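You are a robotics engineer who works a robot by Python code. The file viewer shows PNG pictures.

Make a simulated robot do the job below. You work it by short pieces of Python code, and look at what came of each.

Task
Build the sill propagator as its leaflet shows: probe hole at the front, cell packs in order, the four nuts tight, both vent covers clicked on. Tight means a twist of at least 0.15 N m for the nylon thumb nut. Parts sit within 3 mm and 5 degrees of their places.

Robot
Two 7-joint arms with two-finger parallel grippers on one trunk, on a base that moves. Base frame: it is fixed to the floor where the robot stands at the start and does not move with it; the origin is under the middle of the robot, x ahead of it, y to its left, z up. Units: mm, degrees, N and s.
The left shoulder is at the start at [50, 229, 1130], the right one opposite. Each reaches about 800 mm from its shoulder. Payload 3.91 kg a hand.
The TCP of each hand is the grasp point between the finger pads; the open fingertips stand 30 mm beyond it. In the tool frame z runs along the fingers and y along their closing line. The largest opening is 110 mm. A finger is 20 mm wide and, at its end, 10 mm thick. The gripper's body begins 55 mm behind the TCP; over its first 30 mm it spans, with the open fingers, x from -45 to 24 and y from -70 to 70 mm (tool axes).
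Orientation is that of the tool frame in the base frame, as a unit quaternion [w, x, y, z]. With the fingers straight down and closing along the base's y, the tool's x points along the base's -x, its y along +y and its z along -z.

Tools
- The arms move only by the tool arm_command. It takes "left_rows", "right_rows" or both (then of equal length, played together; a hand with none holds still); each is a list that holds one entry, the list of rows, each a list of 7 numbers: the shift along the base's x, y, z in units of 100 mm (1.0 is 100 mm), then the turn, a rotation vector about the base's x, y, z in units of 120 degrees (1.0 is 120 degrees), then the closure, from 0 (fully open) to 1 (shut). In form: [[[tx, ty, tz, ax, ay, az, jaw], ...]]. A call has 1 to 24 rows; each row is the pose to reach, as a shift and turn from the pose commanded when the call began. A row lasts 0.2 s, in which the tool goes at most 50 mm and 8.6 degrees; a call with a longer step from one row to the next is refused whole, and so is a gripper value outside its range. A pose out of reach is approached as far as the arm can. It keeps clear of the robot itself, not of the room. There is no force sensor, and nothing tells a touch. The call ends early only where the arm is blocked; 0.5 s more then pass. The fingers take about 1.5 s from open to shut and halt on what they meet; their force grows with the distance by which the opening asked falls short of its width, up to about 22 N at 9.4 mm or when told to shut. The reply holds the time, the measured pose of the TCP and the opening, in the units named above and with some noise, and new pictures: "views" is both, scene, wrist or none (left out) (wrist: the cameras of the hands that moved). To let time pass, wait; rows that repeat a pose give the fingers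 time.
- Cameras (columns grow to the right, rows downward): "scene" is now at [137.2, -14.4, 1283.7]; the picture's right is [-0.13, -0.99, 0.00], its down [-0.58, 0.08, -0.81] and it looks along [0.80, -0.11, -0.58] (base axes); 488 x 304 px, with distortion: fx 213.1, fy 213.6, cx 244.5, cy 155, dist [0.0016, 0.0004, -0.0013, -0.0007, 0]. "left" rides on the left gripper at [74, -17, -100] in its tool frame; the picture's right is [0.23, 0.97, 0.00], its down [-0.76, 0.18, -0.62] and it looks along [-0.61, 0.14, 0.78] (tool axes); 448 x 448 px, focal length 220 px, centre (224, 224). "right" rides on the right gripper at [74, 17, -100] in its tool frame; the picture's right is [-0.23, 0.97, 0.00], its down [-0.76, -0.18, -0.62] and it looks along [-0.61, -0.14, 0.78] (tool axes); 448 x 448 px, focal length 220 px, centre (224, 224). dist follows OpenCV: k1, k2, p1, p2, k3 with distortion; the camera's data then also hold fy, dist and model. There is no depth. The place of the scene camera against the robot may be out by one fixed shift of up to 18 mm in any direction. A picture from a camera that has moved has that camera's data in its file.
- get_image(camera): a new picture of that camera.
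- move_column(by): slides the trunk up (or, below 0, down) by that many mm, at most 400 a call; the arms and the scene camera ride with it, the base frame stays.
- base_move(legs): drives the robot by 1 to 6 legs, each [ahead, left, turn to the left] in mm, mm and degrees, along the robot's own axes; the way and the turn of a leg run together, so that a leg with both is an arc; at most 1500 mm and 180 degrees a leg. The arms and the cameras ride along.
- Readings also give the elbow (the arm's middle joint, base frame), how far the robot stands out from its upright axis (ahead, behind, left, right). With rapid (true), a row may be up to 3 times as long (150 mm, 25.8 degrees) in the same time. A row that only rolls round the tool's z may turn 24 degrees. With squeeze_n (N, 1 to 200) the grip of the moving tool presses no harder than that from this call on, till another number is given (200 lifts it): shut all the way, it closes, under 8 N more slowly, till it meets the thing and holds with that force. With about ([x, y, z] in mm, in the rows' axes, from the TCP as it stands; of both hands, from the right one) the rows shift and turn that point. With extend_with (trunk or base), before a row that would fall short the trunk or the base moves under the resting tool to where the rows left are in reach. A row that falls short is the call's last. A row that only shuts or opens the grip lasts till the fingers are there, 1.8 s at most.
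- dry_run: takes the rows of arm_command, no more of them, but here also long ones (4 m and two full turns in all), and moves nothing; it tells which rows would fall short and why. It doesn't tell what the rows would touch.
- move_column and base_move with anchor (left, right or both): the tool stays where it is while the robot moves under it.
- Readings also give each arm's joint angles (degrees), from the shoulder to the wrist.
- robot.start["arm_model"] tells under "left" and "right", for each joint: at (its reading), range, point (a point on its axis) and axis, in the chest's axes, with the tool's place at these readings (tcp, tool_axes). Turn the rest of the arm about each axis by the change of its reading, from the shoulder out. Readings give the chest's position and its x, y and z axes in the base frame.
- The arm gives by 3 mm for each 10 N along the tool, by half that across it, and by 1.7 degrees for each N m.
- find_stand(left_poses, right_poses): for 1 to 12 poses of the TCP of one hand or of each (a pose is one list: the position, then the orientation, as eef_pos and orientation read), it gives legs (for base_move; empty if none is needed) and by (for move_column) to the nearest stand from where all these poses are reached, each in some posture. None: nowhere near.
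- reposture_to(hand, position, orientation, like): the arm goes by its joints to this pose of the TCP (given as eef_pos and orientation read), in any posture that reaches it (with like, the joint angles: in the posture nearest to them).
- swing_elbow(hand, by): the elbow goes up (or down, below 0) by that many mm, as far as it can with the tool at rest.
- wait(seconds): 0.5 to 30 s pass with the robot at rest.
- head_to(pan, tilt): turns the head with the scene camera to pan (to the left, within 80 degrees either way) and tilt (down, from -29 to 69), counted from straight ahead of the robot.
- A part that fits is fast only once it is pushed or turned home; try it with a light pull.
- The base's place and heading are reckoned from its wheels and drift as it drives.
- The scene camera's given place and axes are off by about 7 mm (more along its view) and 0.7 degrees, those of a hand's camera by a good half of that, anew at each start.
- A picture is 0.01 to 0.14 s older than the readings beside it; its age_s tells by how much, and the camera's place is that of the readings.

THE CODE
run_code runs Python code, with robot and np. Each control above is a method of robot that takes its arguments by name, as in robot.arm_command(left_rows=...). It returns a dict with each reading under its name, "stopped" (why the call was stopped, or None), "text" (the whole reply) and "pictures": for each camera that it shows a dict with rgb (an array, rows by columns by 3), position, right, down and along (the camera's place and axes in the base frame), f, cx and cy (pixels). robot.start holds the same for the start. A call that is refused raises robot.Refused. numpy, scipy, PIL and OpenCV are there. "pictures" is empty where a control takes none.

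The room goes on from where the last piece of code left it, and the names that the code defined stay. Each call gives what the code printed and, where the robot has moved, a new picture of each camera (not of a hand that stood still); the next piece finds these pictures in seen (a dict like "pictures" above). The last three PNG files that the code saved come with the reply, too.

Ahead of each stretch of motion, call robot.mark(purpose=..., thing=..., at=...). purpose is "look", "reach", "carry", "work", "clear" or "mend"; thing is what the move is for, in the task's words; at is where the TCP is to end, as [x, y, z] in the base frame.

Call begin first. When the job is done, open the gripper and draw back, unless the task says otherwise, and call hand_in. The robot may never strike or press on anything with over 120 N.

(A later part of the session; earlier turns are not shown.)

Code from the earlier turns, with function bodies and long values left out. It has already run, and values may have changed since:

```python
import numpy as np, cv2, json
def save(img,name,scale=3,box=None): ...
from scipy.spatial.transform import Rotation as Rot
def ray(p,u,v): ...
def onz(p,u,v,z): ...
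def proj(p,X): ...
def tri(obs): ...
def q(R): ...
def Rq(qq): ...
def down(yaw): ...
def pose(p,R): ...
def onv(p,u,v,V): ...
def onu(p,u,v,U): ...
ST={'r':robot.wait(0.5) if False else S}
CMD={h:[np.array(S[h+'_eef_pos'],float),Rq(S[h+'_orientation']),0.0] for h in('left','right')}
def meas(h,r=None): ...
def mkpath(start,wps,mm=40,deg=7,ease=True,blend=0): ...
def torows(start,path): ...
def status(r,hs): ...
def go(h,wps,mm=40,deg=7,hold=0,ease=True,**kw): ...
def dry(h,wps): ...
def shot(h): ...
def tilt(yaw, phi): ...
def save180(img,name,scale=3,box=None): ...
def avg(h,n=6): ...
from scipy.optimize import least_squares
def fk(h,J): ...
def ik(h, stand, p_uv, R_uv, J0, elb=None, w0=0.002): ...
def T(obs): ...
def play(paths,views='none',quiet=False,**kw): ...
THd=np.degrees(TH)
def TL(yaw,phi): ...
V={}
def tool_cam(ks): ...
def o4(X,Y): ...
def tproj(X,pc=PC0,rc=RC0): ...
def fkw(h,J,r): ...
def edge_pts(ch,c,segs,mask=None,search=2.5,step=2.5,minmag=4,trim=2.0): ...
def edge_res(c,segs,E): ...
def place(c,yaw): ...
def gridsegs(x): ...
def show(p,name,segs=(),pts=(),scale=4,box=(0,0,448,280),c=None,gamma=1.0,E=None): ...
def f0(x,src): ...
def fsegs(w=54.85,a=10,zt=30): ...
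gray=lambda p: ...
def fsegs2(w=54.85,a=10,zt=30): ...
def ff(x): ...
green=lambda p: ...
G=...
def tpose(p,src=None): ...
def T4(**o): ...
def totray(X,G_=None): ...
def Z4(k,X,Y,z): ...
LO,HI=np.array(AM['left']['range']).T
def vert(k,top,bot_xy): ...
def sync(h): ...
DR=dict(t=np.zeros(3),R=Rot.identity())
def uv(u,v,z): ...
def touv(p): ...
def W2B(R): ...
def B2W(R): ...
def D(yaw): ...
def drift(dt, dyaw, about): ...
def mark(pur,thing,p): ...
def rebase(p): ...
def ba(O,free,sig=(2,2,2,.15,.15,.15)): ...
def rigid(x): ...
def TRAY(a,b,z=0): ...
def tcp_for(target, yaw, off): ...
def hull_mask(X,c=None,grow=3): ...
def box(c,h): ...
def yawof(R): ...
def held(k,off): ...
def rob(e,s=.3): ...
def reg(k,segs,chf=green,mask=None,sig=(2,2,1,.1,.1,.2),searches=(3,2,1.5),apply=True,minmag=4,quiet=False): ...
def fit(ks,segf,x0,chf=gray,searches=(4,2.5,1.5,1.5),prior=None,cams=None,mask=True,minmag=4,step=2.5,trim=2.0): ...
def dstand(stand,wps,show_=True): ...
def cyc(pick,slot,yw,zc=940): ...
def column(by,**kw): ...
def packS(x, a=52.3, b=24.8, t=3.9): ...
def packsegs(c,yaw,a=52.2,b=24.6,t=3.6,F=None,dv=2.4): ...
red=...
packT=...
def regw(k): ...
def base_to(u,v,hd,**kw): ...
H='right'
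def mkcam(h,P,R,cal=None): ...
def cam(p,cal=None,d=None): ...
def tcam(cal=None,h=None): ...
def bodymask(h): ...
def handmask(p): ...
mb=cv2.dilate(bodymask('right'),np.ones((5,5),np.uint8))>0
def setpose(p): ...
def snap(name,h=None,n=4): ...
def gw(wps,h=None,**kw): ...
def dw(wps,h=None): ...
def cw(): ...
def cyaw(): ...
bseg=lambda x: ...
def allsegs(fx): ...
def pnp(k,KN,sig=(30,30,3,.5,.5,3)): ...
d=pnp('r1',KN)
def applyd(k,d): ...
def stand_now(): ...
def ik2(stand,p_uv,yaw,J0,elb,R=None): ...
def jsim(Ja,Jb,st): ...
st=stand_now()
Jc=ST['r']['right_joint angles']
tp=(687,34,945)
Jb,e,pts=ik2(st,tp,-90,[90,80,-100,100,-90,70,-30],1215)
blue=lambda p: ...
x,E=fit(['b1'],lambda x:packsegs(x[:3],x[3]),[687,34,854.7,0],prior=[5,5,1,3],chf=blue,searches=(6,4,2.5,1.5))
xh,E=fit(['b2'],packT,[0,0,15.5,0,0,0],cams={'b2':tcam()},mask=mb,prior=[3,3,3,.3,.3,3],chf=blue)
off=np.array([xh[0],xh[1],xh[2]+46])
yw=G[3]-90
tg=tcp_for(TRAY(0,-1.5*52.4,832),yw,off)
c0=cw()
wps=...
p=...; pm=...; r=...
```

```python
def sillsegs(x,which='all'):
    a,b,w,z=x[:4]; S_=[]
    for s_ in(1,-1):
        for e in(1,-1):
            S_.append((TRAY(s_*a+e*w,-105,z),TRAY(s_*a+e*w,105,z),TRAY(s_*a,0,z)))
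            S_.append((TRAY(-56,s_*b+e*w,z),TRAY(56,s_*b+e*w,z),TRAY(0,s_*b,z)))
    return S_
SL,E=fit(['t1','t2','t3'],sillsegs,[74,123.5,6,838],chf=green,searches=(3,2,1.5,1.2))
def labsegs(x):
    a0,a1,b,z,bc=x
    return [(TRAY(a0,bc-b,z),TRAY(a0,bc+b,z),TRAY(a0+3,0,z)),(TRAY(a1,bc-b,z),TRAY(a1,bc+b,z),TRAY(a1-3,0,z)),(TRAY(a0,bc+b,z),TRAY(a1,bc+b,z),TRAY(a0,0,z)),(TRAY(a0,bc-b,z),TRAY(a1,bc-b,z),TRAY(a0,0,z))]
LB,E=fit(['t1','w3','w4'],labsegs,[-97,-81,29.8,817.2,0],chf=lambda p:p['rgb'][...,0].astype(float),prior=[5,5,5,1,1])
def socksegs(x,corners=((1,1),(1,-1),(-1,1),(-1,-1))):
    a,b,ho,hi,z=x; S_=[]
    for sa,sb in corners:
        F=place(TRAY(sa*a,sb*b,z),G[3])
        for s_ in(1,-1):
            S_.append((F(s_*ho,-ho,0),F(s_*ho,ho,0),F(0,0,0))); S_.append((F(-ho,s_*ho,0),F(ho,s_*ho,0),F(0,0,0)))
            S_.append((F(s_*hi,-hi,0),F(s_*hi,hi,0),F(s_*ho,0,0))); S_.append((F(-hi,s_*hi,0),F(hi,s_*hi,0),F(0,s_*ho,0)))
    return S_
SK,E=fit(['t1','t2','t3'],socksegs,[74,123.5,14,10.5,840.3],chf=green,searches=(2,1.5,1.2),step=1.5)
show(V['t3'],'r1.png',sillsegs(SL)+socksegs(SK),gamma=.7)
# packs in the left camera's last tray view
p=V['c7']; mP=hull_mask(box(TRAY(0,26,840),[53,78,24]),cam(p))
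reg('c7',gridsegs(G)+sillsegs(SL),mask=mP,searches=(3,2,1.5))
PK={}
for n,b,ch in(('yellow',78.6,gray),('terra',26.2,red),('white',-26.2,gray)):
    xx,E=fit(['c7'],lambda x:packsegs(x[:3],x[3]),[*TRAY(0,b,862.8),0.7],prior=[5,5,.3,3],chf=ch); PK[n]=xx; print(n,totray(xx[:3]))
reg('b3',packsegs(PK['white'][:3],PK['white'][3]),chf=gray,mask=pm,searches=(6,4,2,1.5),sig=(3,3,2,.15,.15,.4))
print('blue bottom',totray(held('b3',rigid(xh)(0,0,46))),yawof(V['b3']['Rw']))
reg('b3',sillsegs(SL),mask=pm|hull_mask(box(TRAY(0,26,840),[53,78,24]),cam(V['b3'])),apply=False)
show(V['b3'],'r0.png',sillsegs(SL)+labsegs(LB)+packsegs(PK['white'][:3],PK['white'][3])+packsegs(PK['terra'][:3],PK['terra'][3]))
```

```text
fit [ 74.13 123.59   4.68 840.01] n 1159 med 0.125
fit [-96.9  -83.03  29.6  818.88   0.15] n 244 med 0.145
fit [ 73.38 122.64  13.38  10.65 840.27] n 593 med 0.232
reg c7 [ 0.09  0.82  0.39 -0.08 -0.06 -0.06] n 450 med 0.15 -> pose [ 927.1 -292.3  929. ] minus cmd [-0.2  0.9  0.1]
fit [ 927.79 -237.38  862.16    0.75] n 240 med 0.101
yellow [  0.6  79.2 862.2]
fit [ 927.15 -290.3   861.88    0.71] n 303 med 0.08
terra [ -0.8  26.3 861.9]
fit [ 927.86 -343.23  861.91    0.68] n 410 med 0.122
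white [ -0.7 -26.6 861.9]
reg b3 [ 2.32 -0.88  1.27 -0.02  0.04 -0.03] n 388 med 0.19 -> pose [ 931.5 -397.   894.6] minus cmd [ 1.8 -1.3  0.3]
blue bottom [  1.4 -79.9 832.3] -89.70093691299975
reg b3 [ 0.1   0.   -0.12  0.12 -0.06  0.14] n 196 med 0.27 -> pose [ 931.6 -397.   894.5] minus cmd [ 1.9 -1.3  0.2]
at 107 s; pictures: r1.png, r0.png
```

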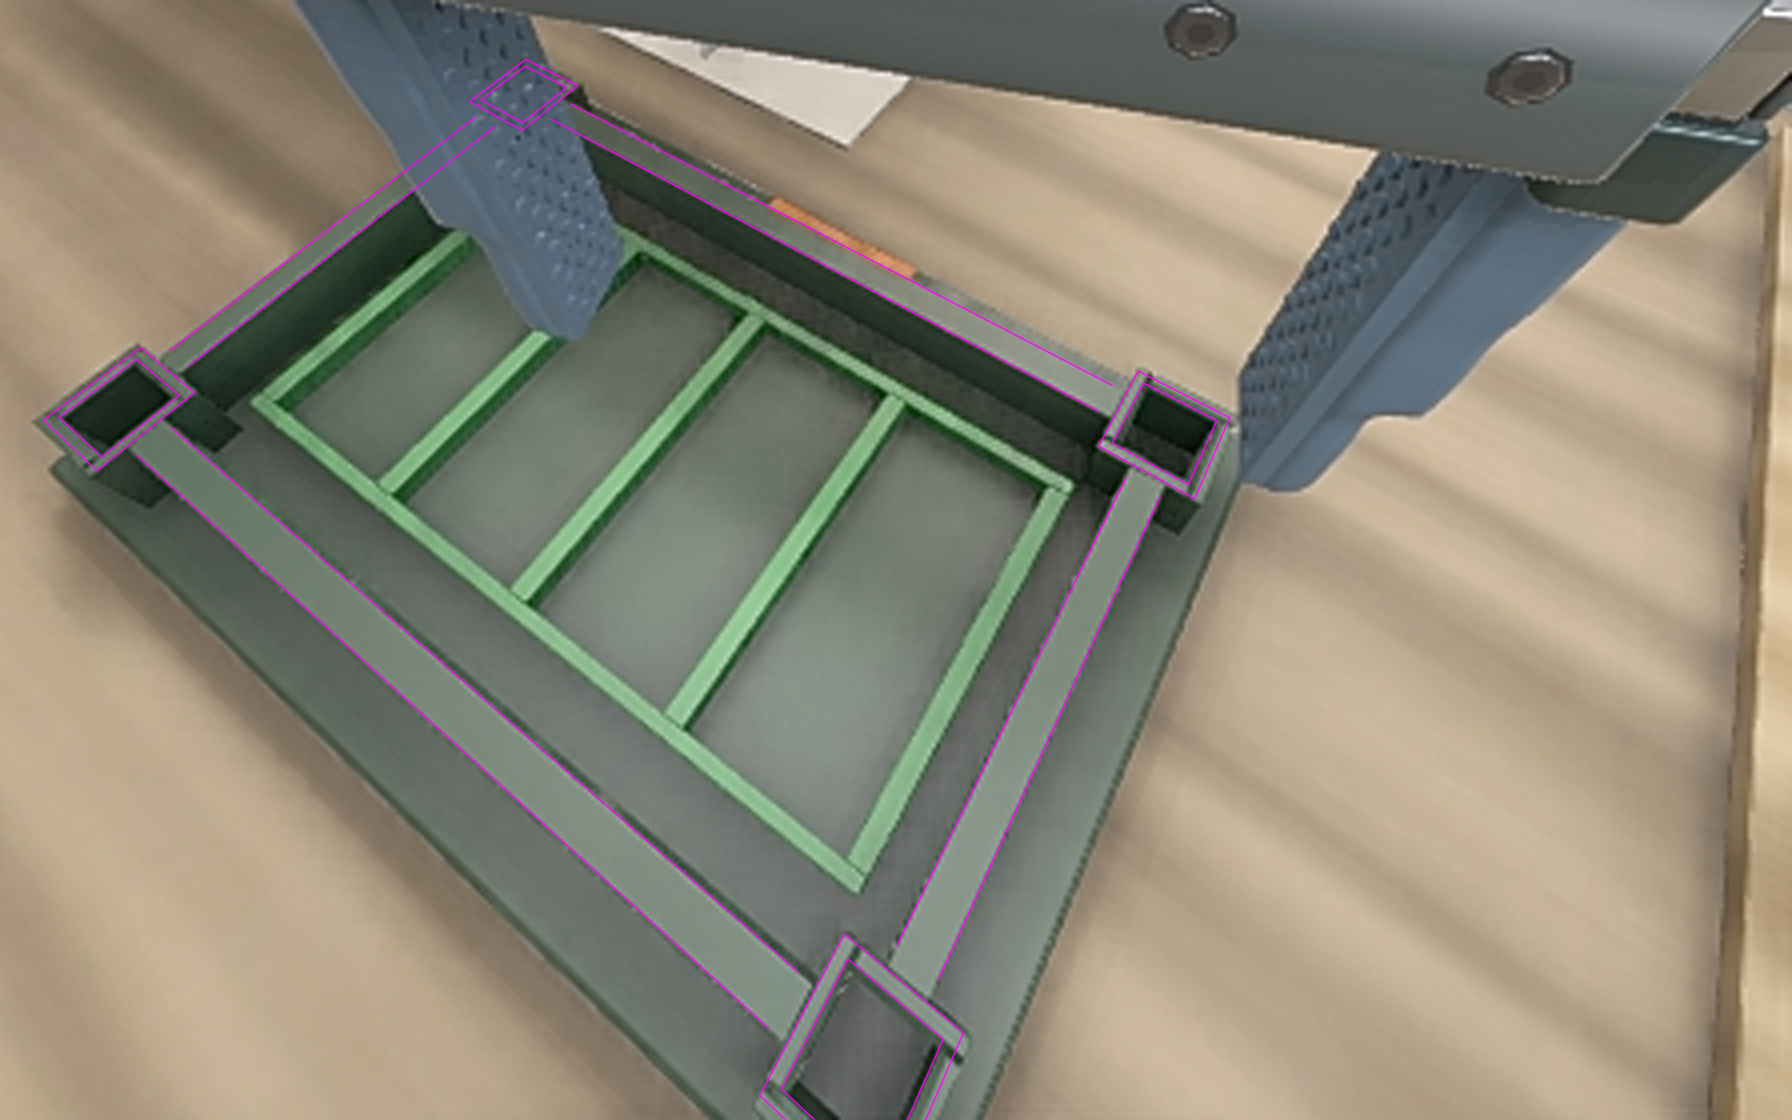

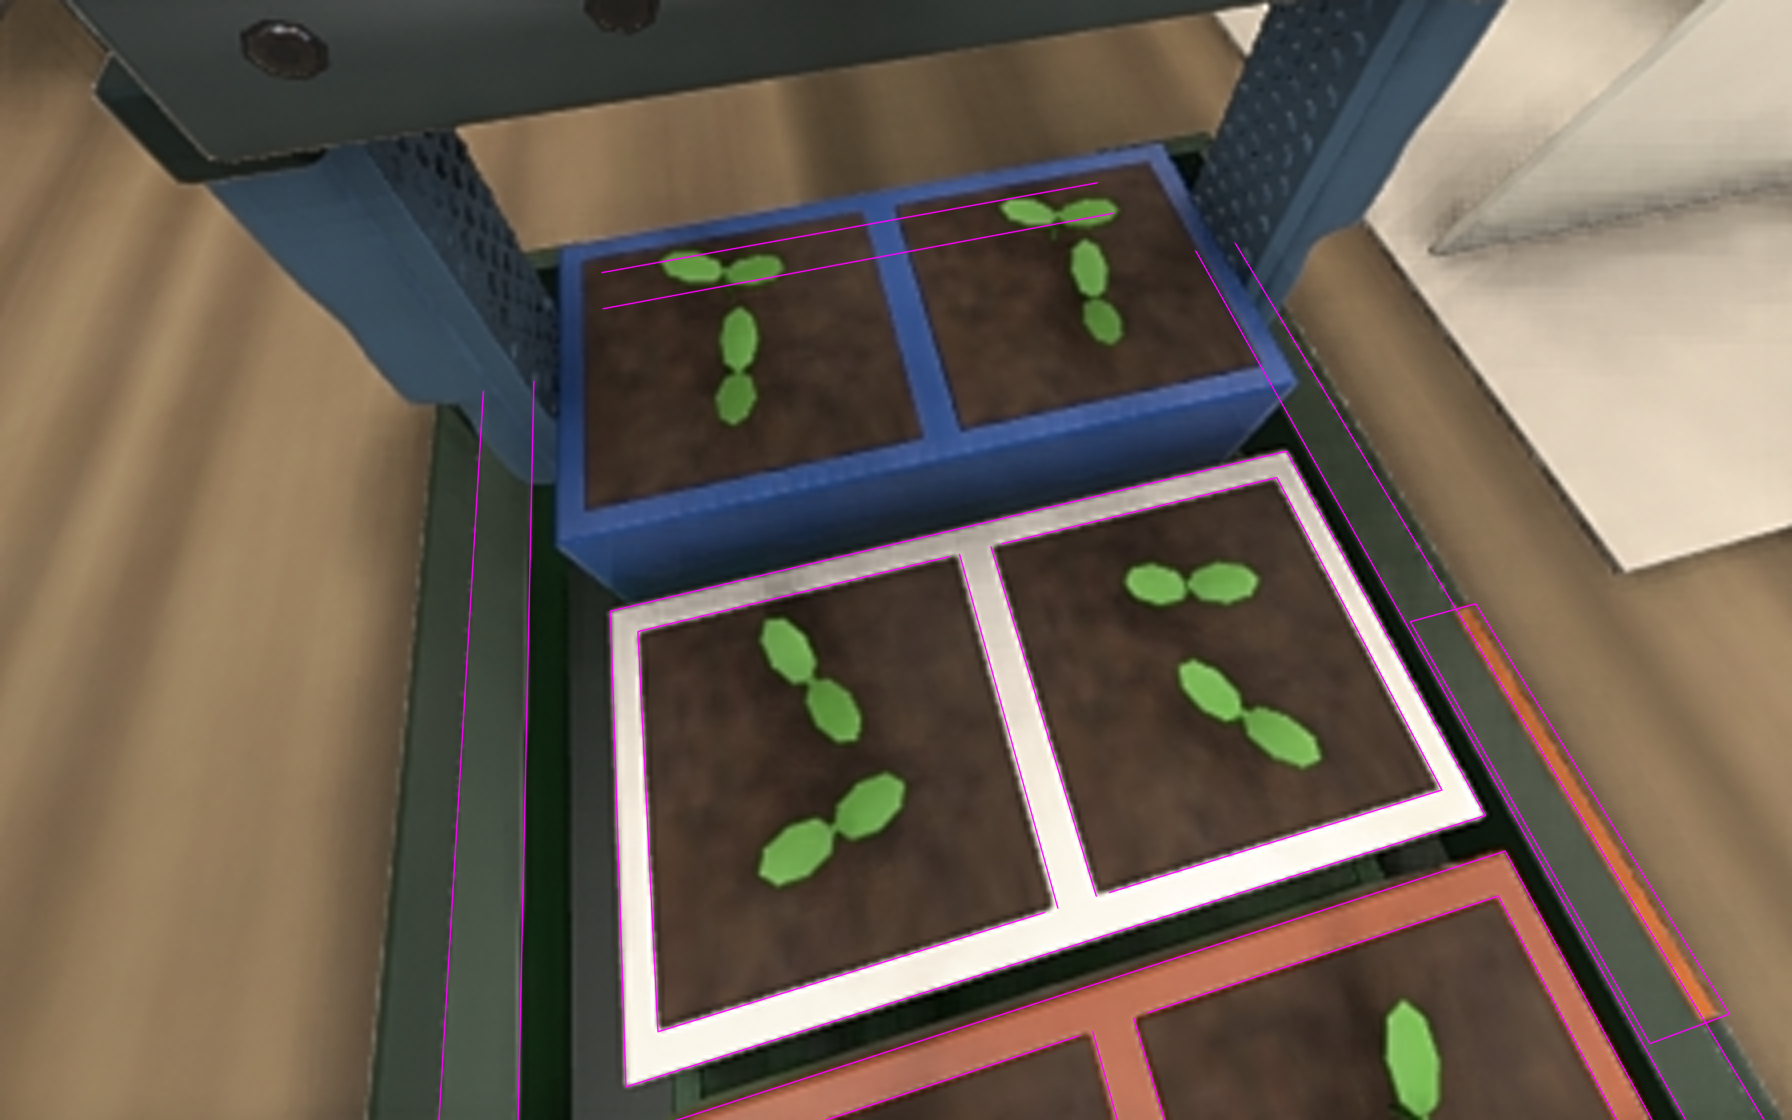

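```python
WS=packsegs(PK['white'][:3],PK['white'][3])
r=gw([(cw()+[-1.5,1.3,-4],cyaw()+.45)],mm=4)
p=snap('b4'); p['P']+=[2.3,-.9,1.2]; reg('b4',WS,chf=gray,mask=pm,searches=(3,2,1.5),sig=(3,3,2,.15,.15,.4))
e=totray(held('b4',rigid(xh)(0,0,46)))-[-0.1,-78.6,0]; print(e,yawof(p['Rw']))
if np.abs(e[:2]).max()<1.6:
    c0=cw()-[e[0],e[1],0]
    r=gw([(c0+[0,0,-1],cyaw()),(c0+[0,0,816-e[2]-0.5],cyaw())],mm=4)
    p=snap('b5'); p['P']+=[2.3,-.9,1.2]; reg('b5',WS,chf=gray,mask=pm,searches=(3,2,1.5),sig=(3,3,2,.15,.15,.4))
    xh2,E=fit(['b5'],packT,xh,cams={'b5':tcam()},mask=mb,prior=[3,3,3,1,1,3],chf=blue); print(totray(held('b5',xh2[:3])))
    show(p,'r0.png')
```

```text
right t 108.0 uv [ 928.4 -396.5  890.1] err [ 0.2 -2.1 -0.2] rot err [-0.15  0.17 -0.32] w 103.4 J [96.1, 116.5, -116.8, 70.6, -85.4, 69.3, -73.2] elbow [ 655. -466. 1183.] 
b4 pose [ 928.5 -396.7  890.4] minus cmd [ 0.3 -2.3  0. ] cam-read [ 0.1 -0.4  0.6] rot [-0.07  0.24 -0.26]
reg b4 [-0.72  0.81  0.18 -0.03  0.07 -0.15] n 394 med 0.2 -> pose [ 930.  -396.8  891.8] minus cmd [ 1.8 -2.4  1.4]
[  0.   -1.1 829.4] -89.21585628274049
right t 109.7 uv [ 928.2 -394.6  877.1] err [-0.  -1.3  0.7] rot err [-0.32  0.18 -0.32] w 103.4 J [101.7, 115.8, -122.8, 68.7, -86.9, 67.8, -73.4] elbow [ 659. -459. 1181.] 
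b5 pose [ 928.3 -394.6  876.3] minus cmd [ 0.1 -1.4 -0.1] cam-read [ 0.2 -0.1 -1.6] rot [-0.21  0.24 -0.32]
reg b5 [-0.12 -0.16  0.37 -0.03  0.1  -0.14] n 423 med 0.19 -> pose [ 930.4 -395.7  877.9] minus cmd [ 2.2 -2.4  1.5]
fit [ 0.64 -0.45 16.14  0.15 -0.2   0.1 ] n 394 med 0.137
[  0.6 -78.5 861.7]
at 110 s; pictures: scene, right, r0.png
```

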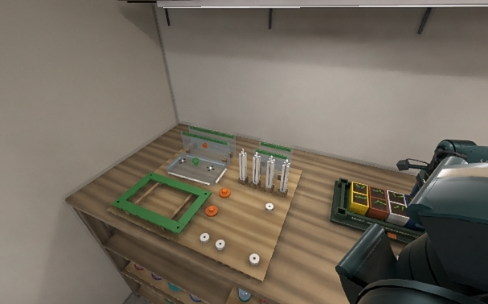

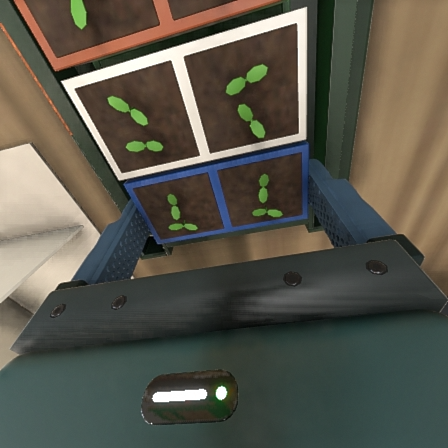

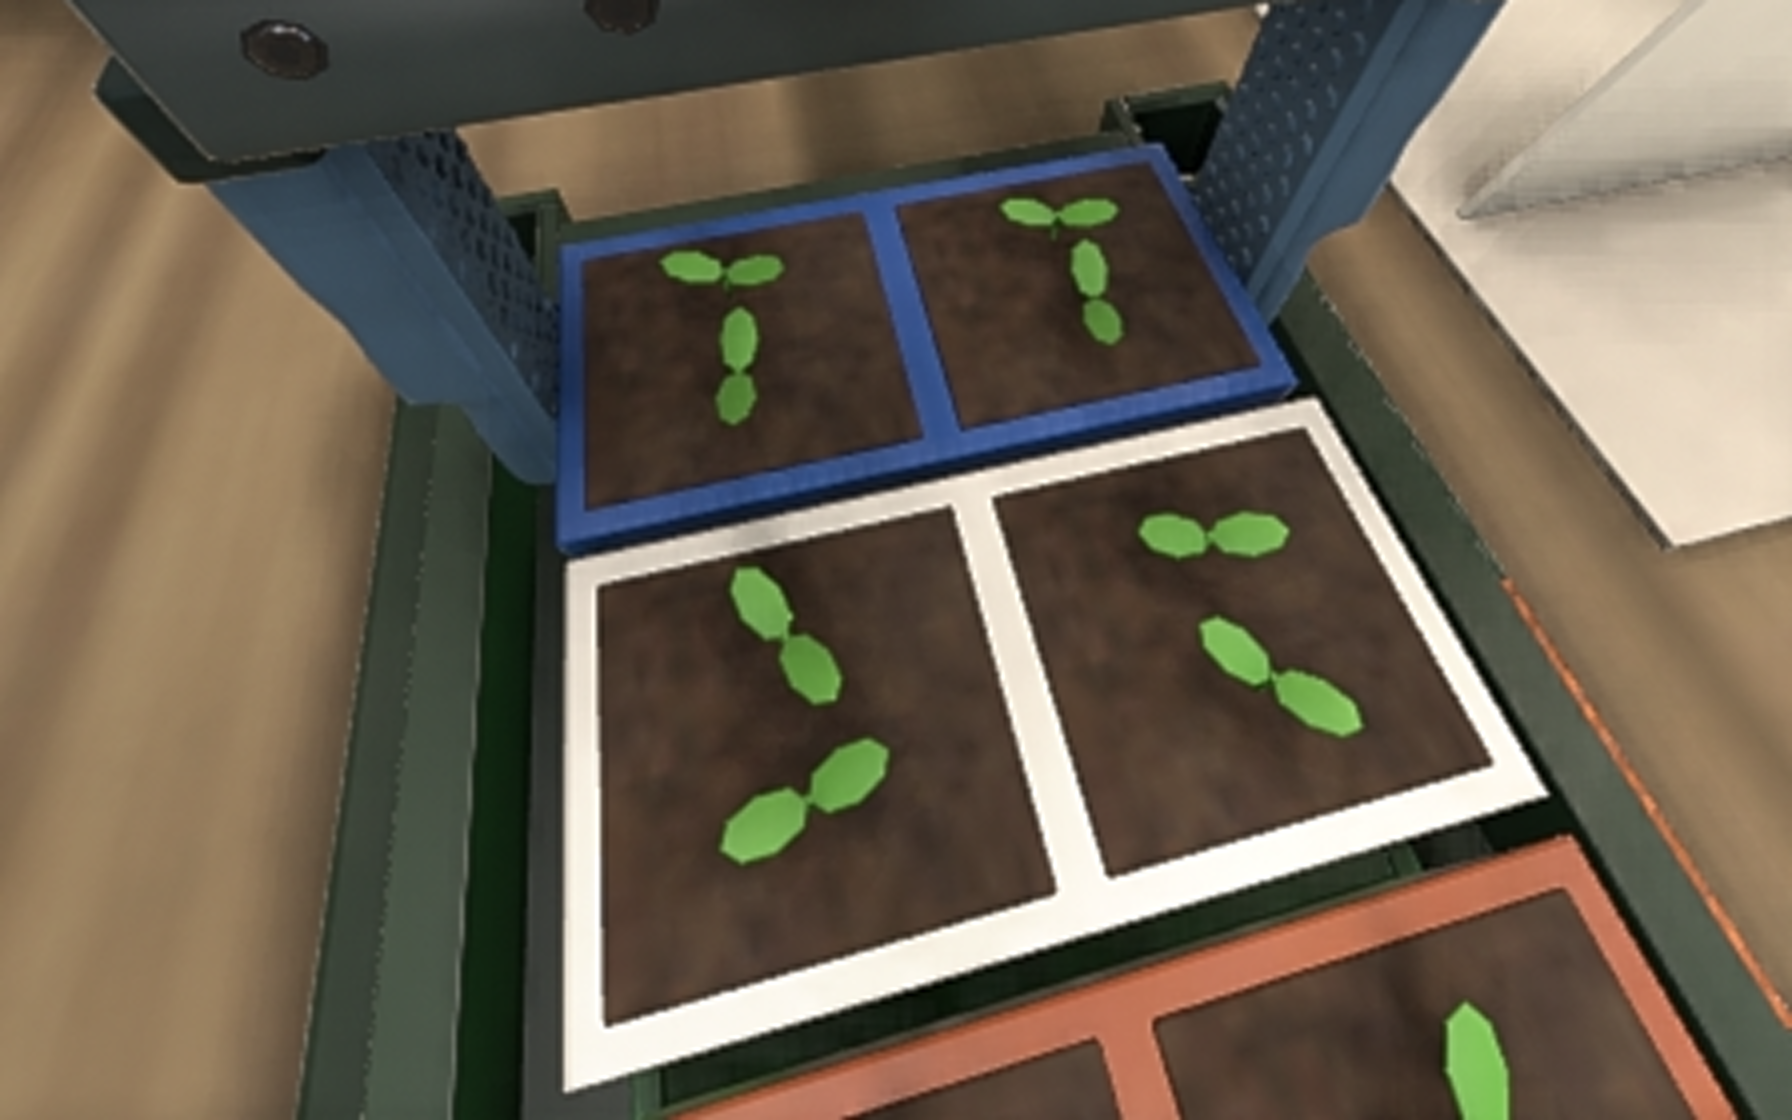

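```python
mark('clear','blue cell pack',cw()+[0,0,50])
r=gw([(cw(),cyaw(),0.0)],ease=False,quiet=True)
c0=cw()
mark('reach','post',(884,3,935))
r=gw([((c0[0],c0[1],915),cyaw(),0),((915,-300,985),-90,0.1),((886,-60,1015),-90,0.5),((884,2,1008),-90,0.55)])
p=snap('q1'); show(p,'r0.png')
```

```text
right t 113.2 uv [ 882.1    4.  1007.4] err [-1.9  2.  -0.6] rot err [-0.24  0.1  -0.18] w 49.7 J [90.6, 75.3, -93.9, 81.3, -89.3, 86.9, -20.2] elbow [ 759. -271. 1214.] 
q1 pose [ 882.4    3.4 1006.4] minus cmd [-1.6  1.4 -1.6] cam-read [ 0.8 -1.2 -1.9] rot [-0.19  0.16 -0.18]
at 113 s; pictures: scene, right, r0.png
```

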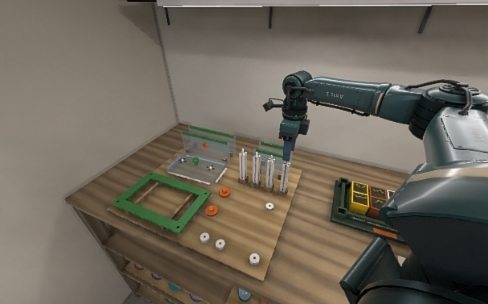

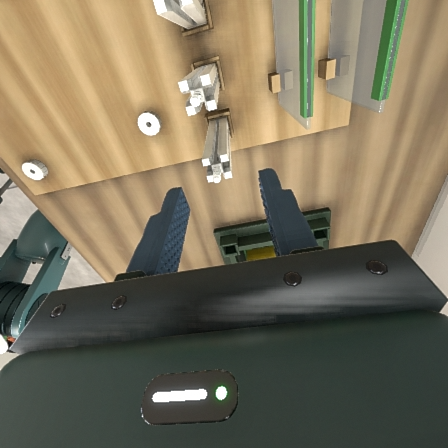

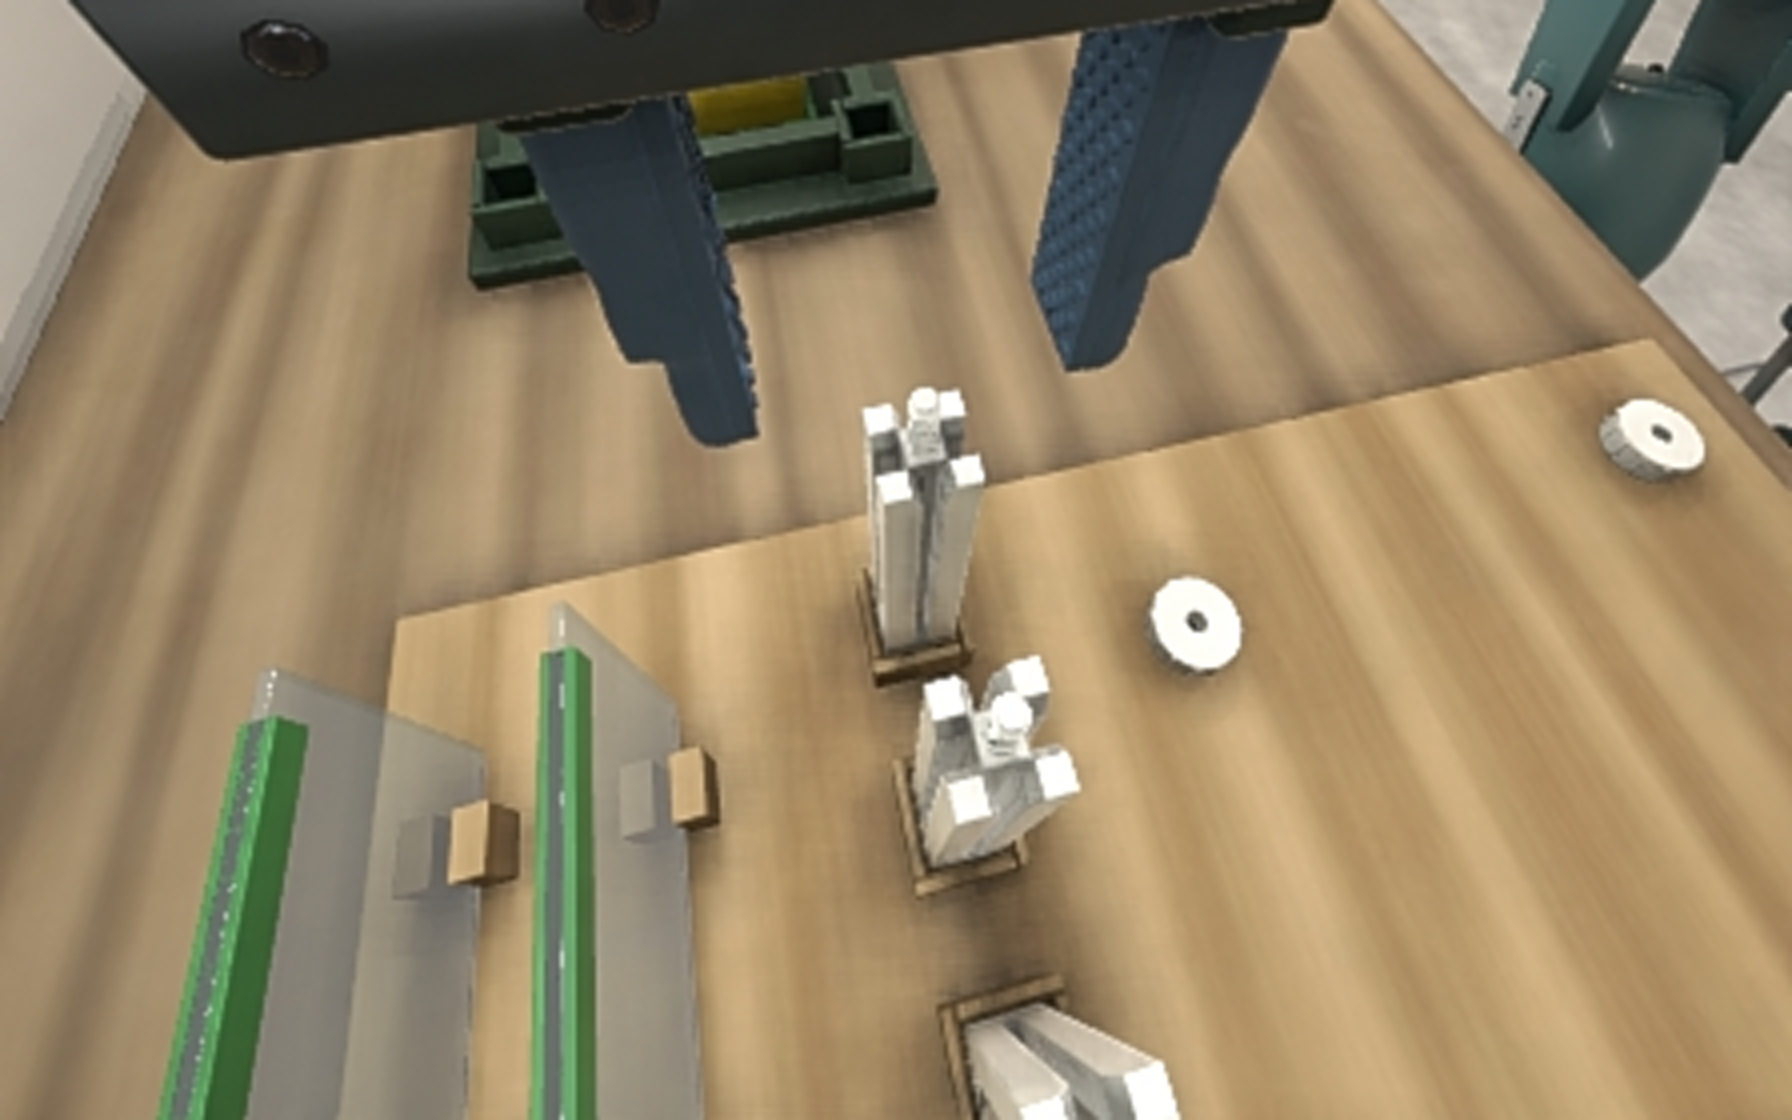

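```python
show(V['q1'],'r0.png',scale=14,box=(170,50,245,190))
KN=[((1197,622),(795.3,23.2,820)),((1661,433),(609.1,4.9,820))]
print(Z4('q1',1197,622,820),Z4('q1',1661,433,820))
print('stud3',T4(q1=(1010,712),r1=(944,58)),'stud4',T4(q1=(925,401),r1=(1042,82)))
print('p3 corner',T4(q1=(1055,772),y1=(640,206)),T4(q1=(966,800),y2=(635,206)),'p4',T4(q1=(878,419),y1=(394,202)))
for z in(940,946,952):
    a=np.array([Z4('q1',*xy,z) for xy in[(878,419),(951,403),(966,470),(893,487)]]); b=np.array([Z4('q1',*xy,z) for xy in[(945,697),(1027,677),(1055,772),(966,800)]])
    print(z,a.mean(0),(a-a.mean(0))[:,:2].round(1).tolist(),b.mean(0),(b-b.mean(0))[:,:2].round(1).tolist())
for z in(822,826): print('foot',Z4('q1',886,651,z),Z4('q1',957,634,z),Z4('q1',932,868,z))
```

```text
[794.4  25.  820. ] [609.7   4.3 820. ]
stud3 (array([878. ,  55.1, 955.8]), [0.3, 0.3]) stud4 (array([878.4,   3.9, 959.5]), [0.1, 0.1])
p3 corner (array([871.9,  62.2, 942.3]), [0.3, 0.3]) (array([885.5,  67.2, 958.3]), [3.9, 3.9]) p4 (array([886.4,  -3.1, 943.2]), [0.8, 0.8])
940 [878.225   3.25  940.   ] [[7.4, -7.2], [-8.0, -7.4], [-7.0, 7.2], [7.7, 7.4]] [878.575  55.3   940.   ] [[7.0, -7.3], [-7.3, -7.1], [-7.3, 7.0], [7.5, 7.4]]
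946 [879.075   5.9   946.   ] [[7.1, -7.0], [-7.7, -7.1], [-6.8, 7.0], [7.3, 7.1]] [879.4   56.05 946.  ] [[6.7, -7.0], [-7.0, -6.8], [-7.0, 6.8], [7.3, 7.2]]
952 [879.9   8.6 952. ] [[6.8, -6.7], [-7.4, -6.8], [-6.5, 6.7], [7.1, 6.8]] [880.2    56.775 952.   ] [[6.5, -6.8], [-6.8, -6.6], [-6.7, 6.5], [7.0, 6.8]]
foot [888.3  12.  822. ] [866.6  12.3 822. ] [888.1  65.3 822. ]
foot [888.5  12.9 826. ] [867.1  13.2 826. ] [888.3  65.5 826. ]
at 113 s; pictures: r0.png
```

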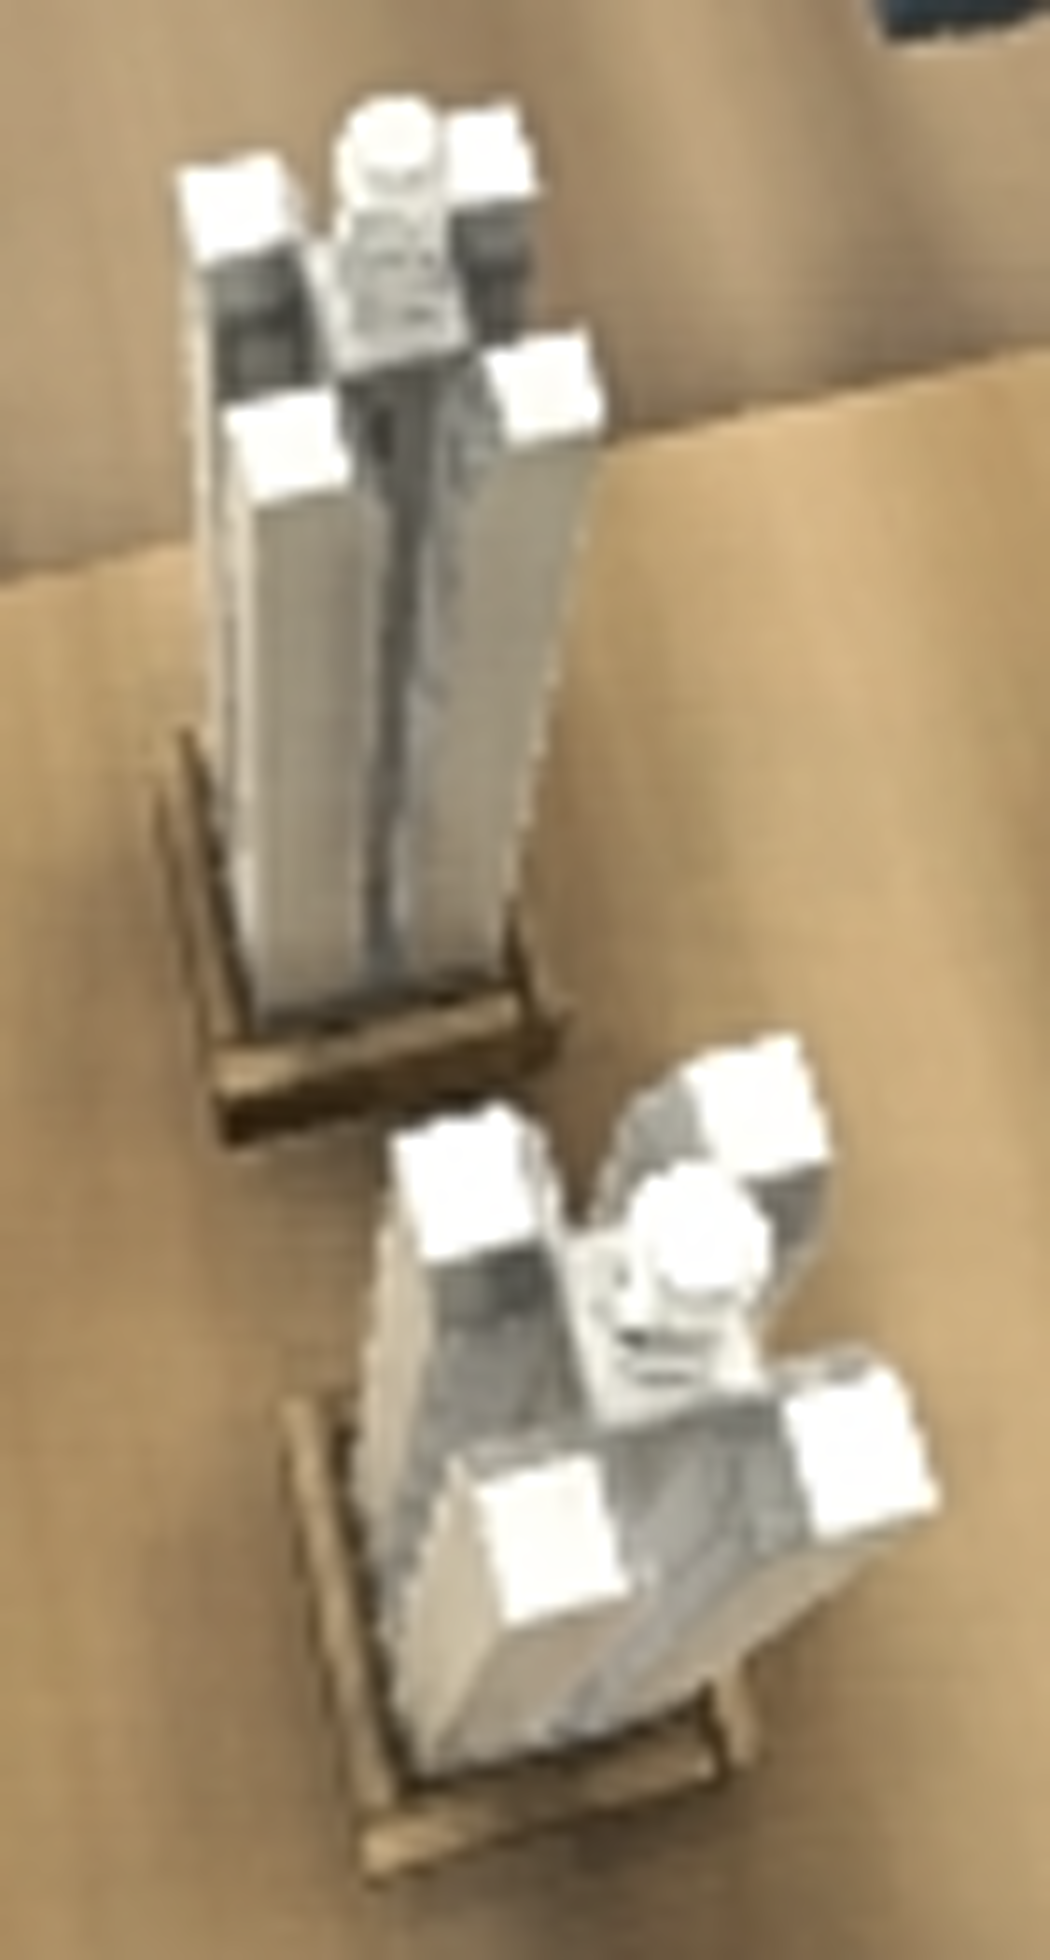

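```python
r=gw([((879.3,2.7,985),-90),((879.3,2.7,926),-90)],mm=25)
p=snap('q2')
r=gw([(cw(),cyaw(),1.0)],ease=False)
p=snap('q3'); show(V['q2'],'r0.png',scale=6,box=(120,60,330,280)); show(p,'r1.png',scale=6,box=(120,60,330,280))
```

```text
right t 114.6 uv [878.    2.1 926. ] err [-1.3 -0.6 -0. ] rot err [-0.16  0.01 -0.02] w 49.7 J [81.1, 73.6, -96.5, 79.5, -89.8, 74.8, -20.1] elbow [ 756. -262. 1196.] 
q2 pose [878.    1.8 926. ] minus cmd [-1.3 -0.9 -0. ] cam-read [ 0.1 -0.7 -0. ] rot [-0.12  0.08 -0.14]
right t 115.6 uv [878.1   2.1 925.8] err [-1.2 -0.6 -0.2] rot err [-0.16  0.01 -0.02] w 19.5 J [81.0, 73.6, -96.5, 79.5, -89.8, 74.8, -20.1] elbow [ 756. -262. 1196.] 
q3 pose [878.1   1.8 925.8] minus cmd [-1.2 -0.9 -0.2] cam-read [ 0.  -0.6 -0. ] rot [-0.12  0.07 -0.14]
at 116 s; pictures: scene, right, r0.png, r1.png
```

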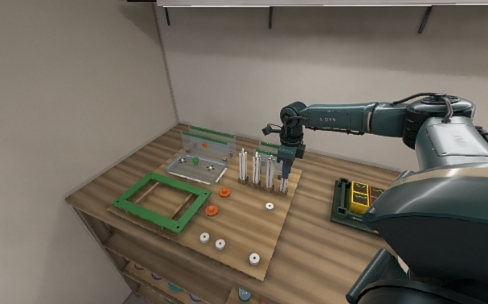

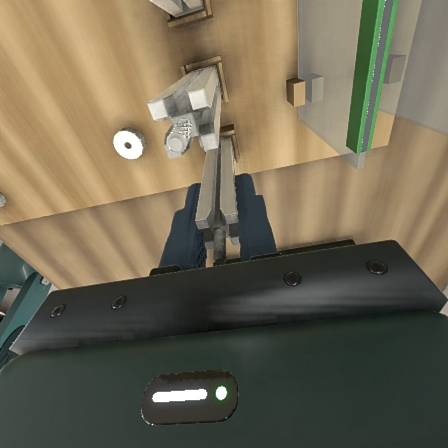

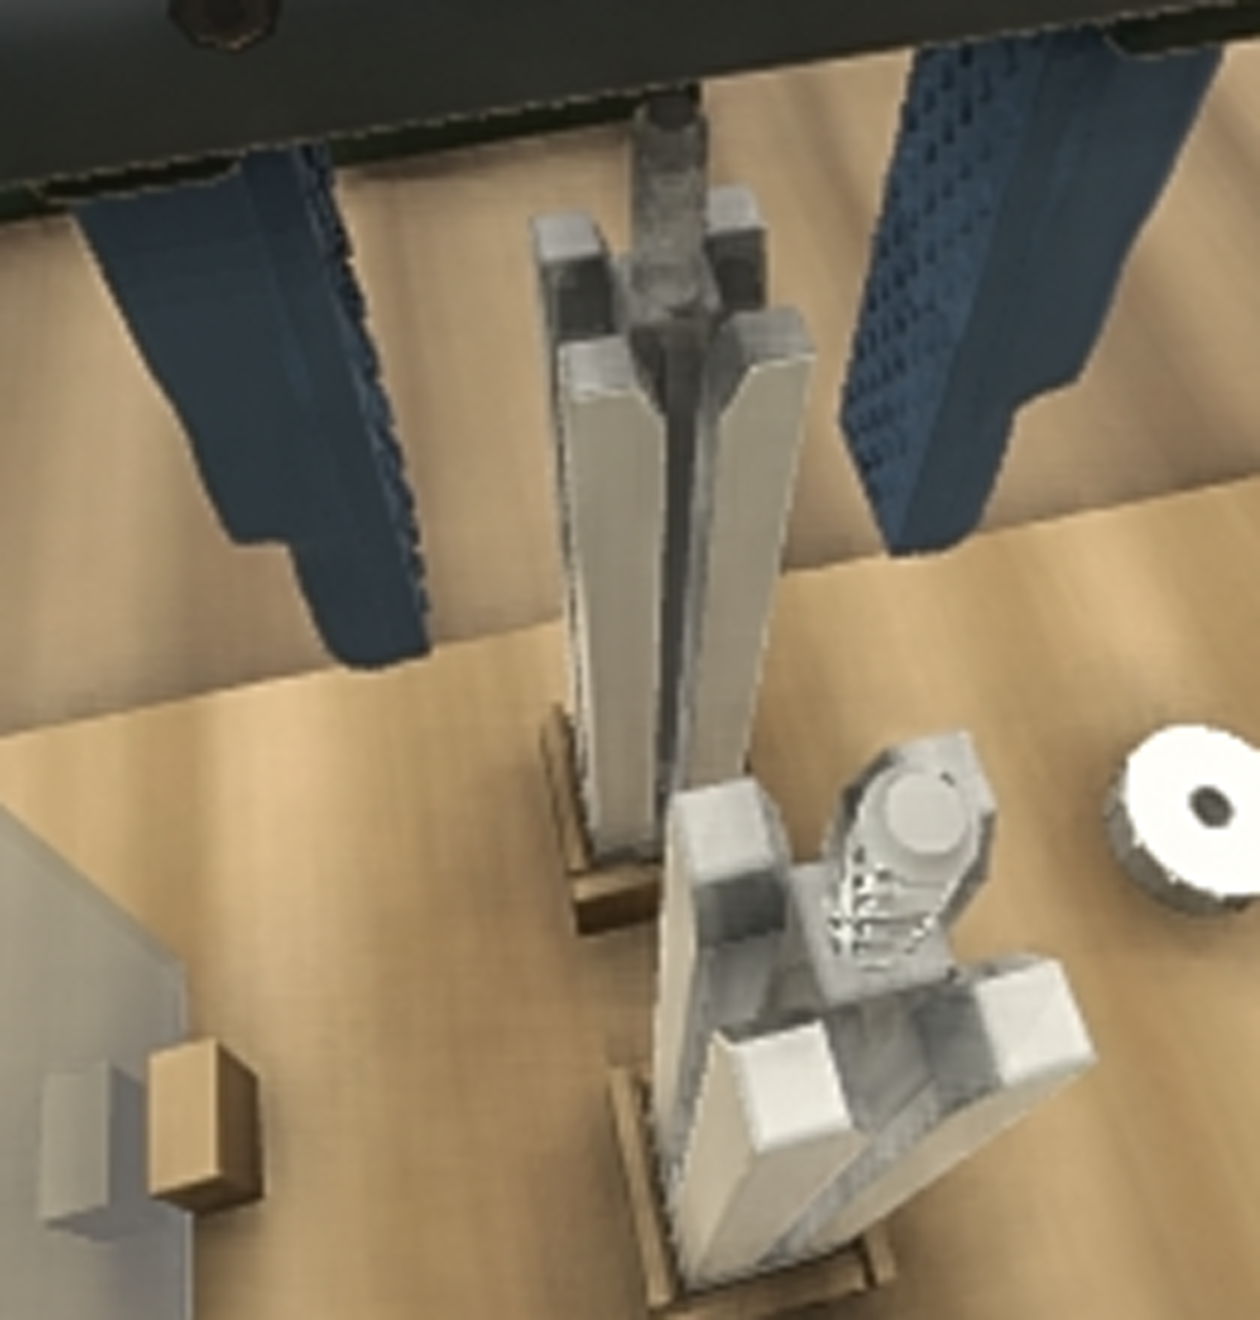

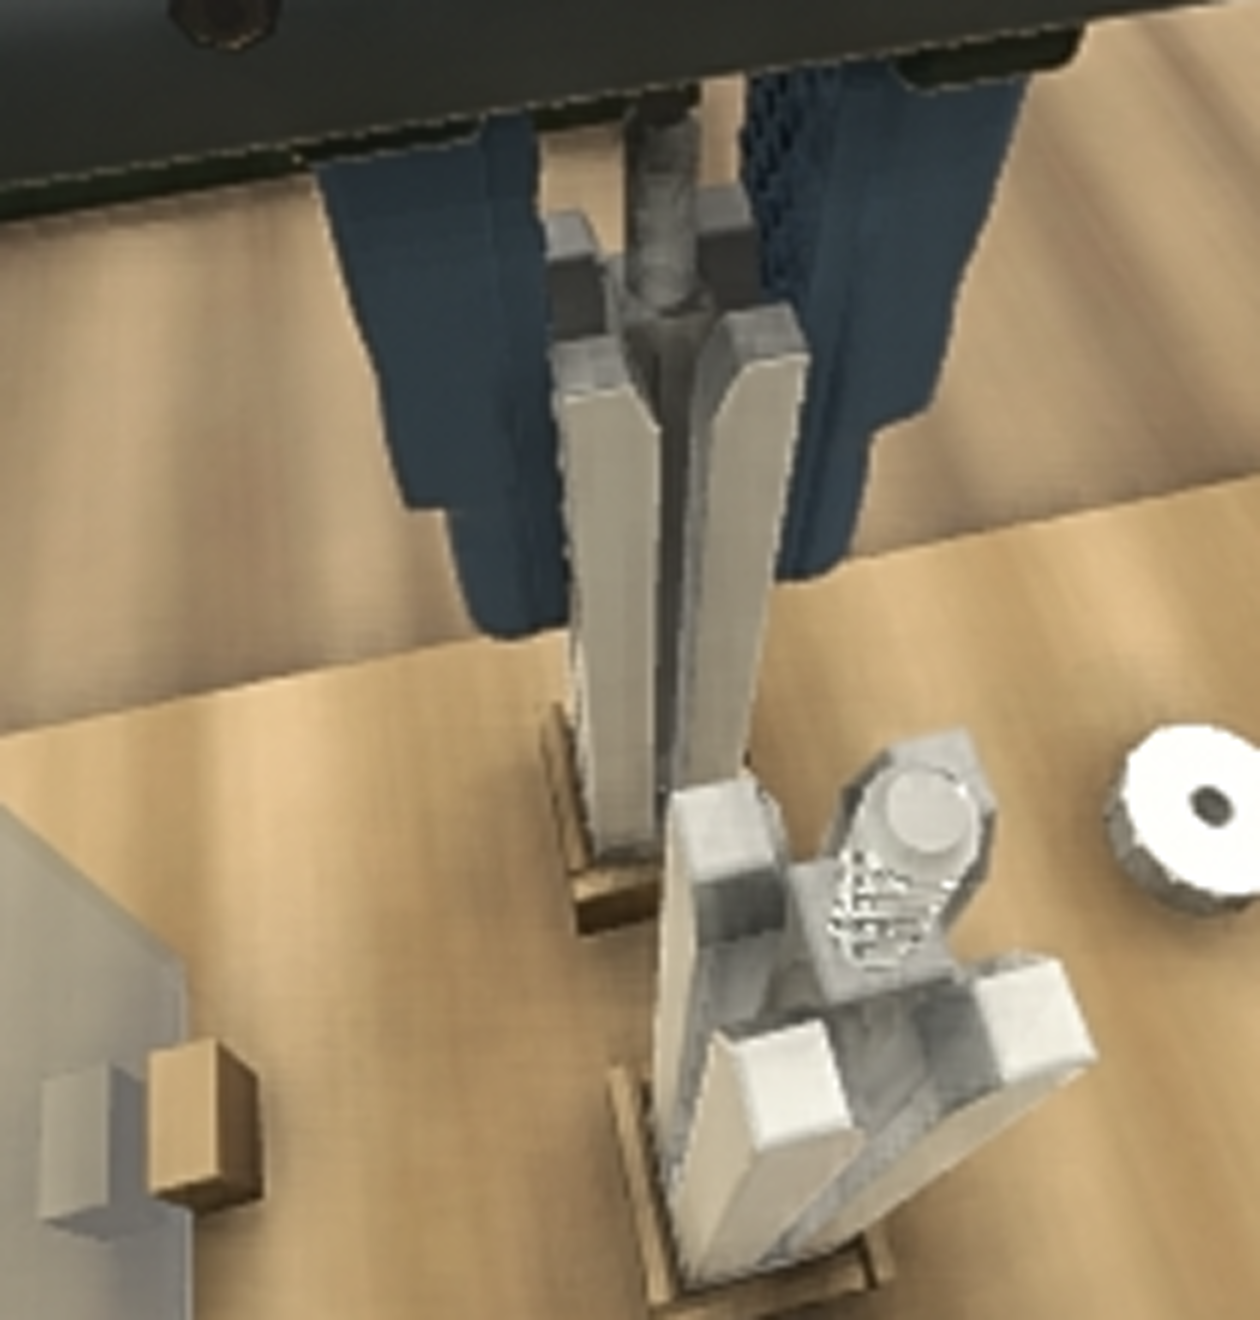

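```python
SA,SB=74.1,123.6
yw=G[3]-90
sk=TRAY(SA,-SB,0); tg=np.array([sk[0]-2,sk[1]+1.5,970])
c0=cw()
wps=[((c0[0],c0[1],960),-90),((885,-70,1005),-90),((985,-380,1012),yw),((tg[0],tg[1],995),yw)]
if dw(wps+[(tg,yw),(tg-[0,0,45],yw)]):
  mark('carry','post',tg-[0,0,35])
  r=gw(wps,mm=35)
  if not r['bad']:
    r=gw([(tg,yw)],mm=12)
    p=snap('q4'); show(p,'r0.png',sillsegs(SL)+WS); show(p,'r1.png',scale=8,box=(150,70,300,270),gamma=.7)
```

```text
every row is in reach
right t 119.2 uv [1001.9 -437.3  993.5] err [-0.1  0.4 -1.5] rot err [ 0.09  0.08 -0.19] w 19.5 J [94.9, 103.0, -99.7, 37.4, -86.6, 86.2, -92.5] elbow [ 703. -408. 1203.] 
right t 120.2 uv [1002.7 -439.1  969.6] err [ 0.8 -1.4 -0.4] rot err [ 0.17  0.15 -0.19] w 19.5 J [96.4, 102.1, -108.4, 36.1, -80.8, 81.8, -93.2] elbow [ 708. -402. 1200.] 
q4 pose [1002.6 -439.   969. ] minus cmd [ 0.6 -1.2 -1. ] cam-read [-0.3  0.3 -1.2] rot [ 0.11  0.15 -0.33]
at 120 s; pictures: scene, right, r0.png, r1.png
```

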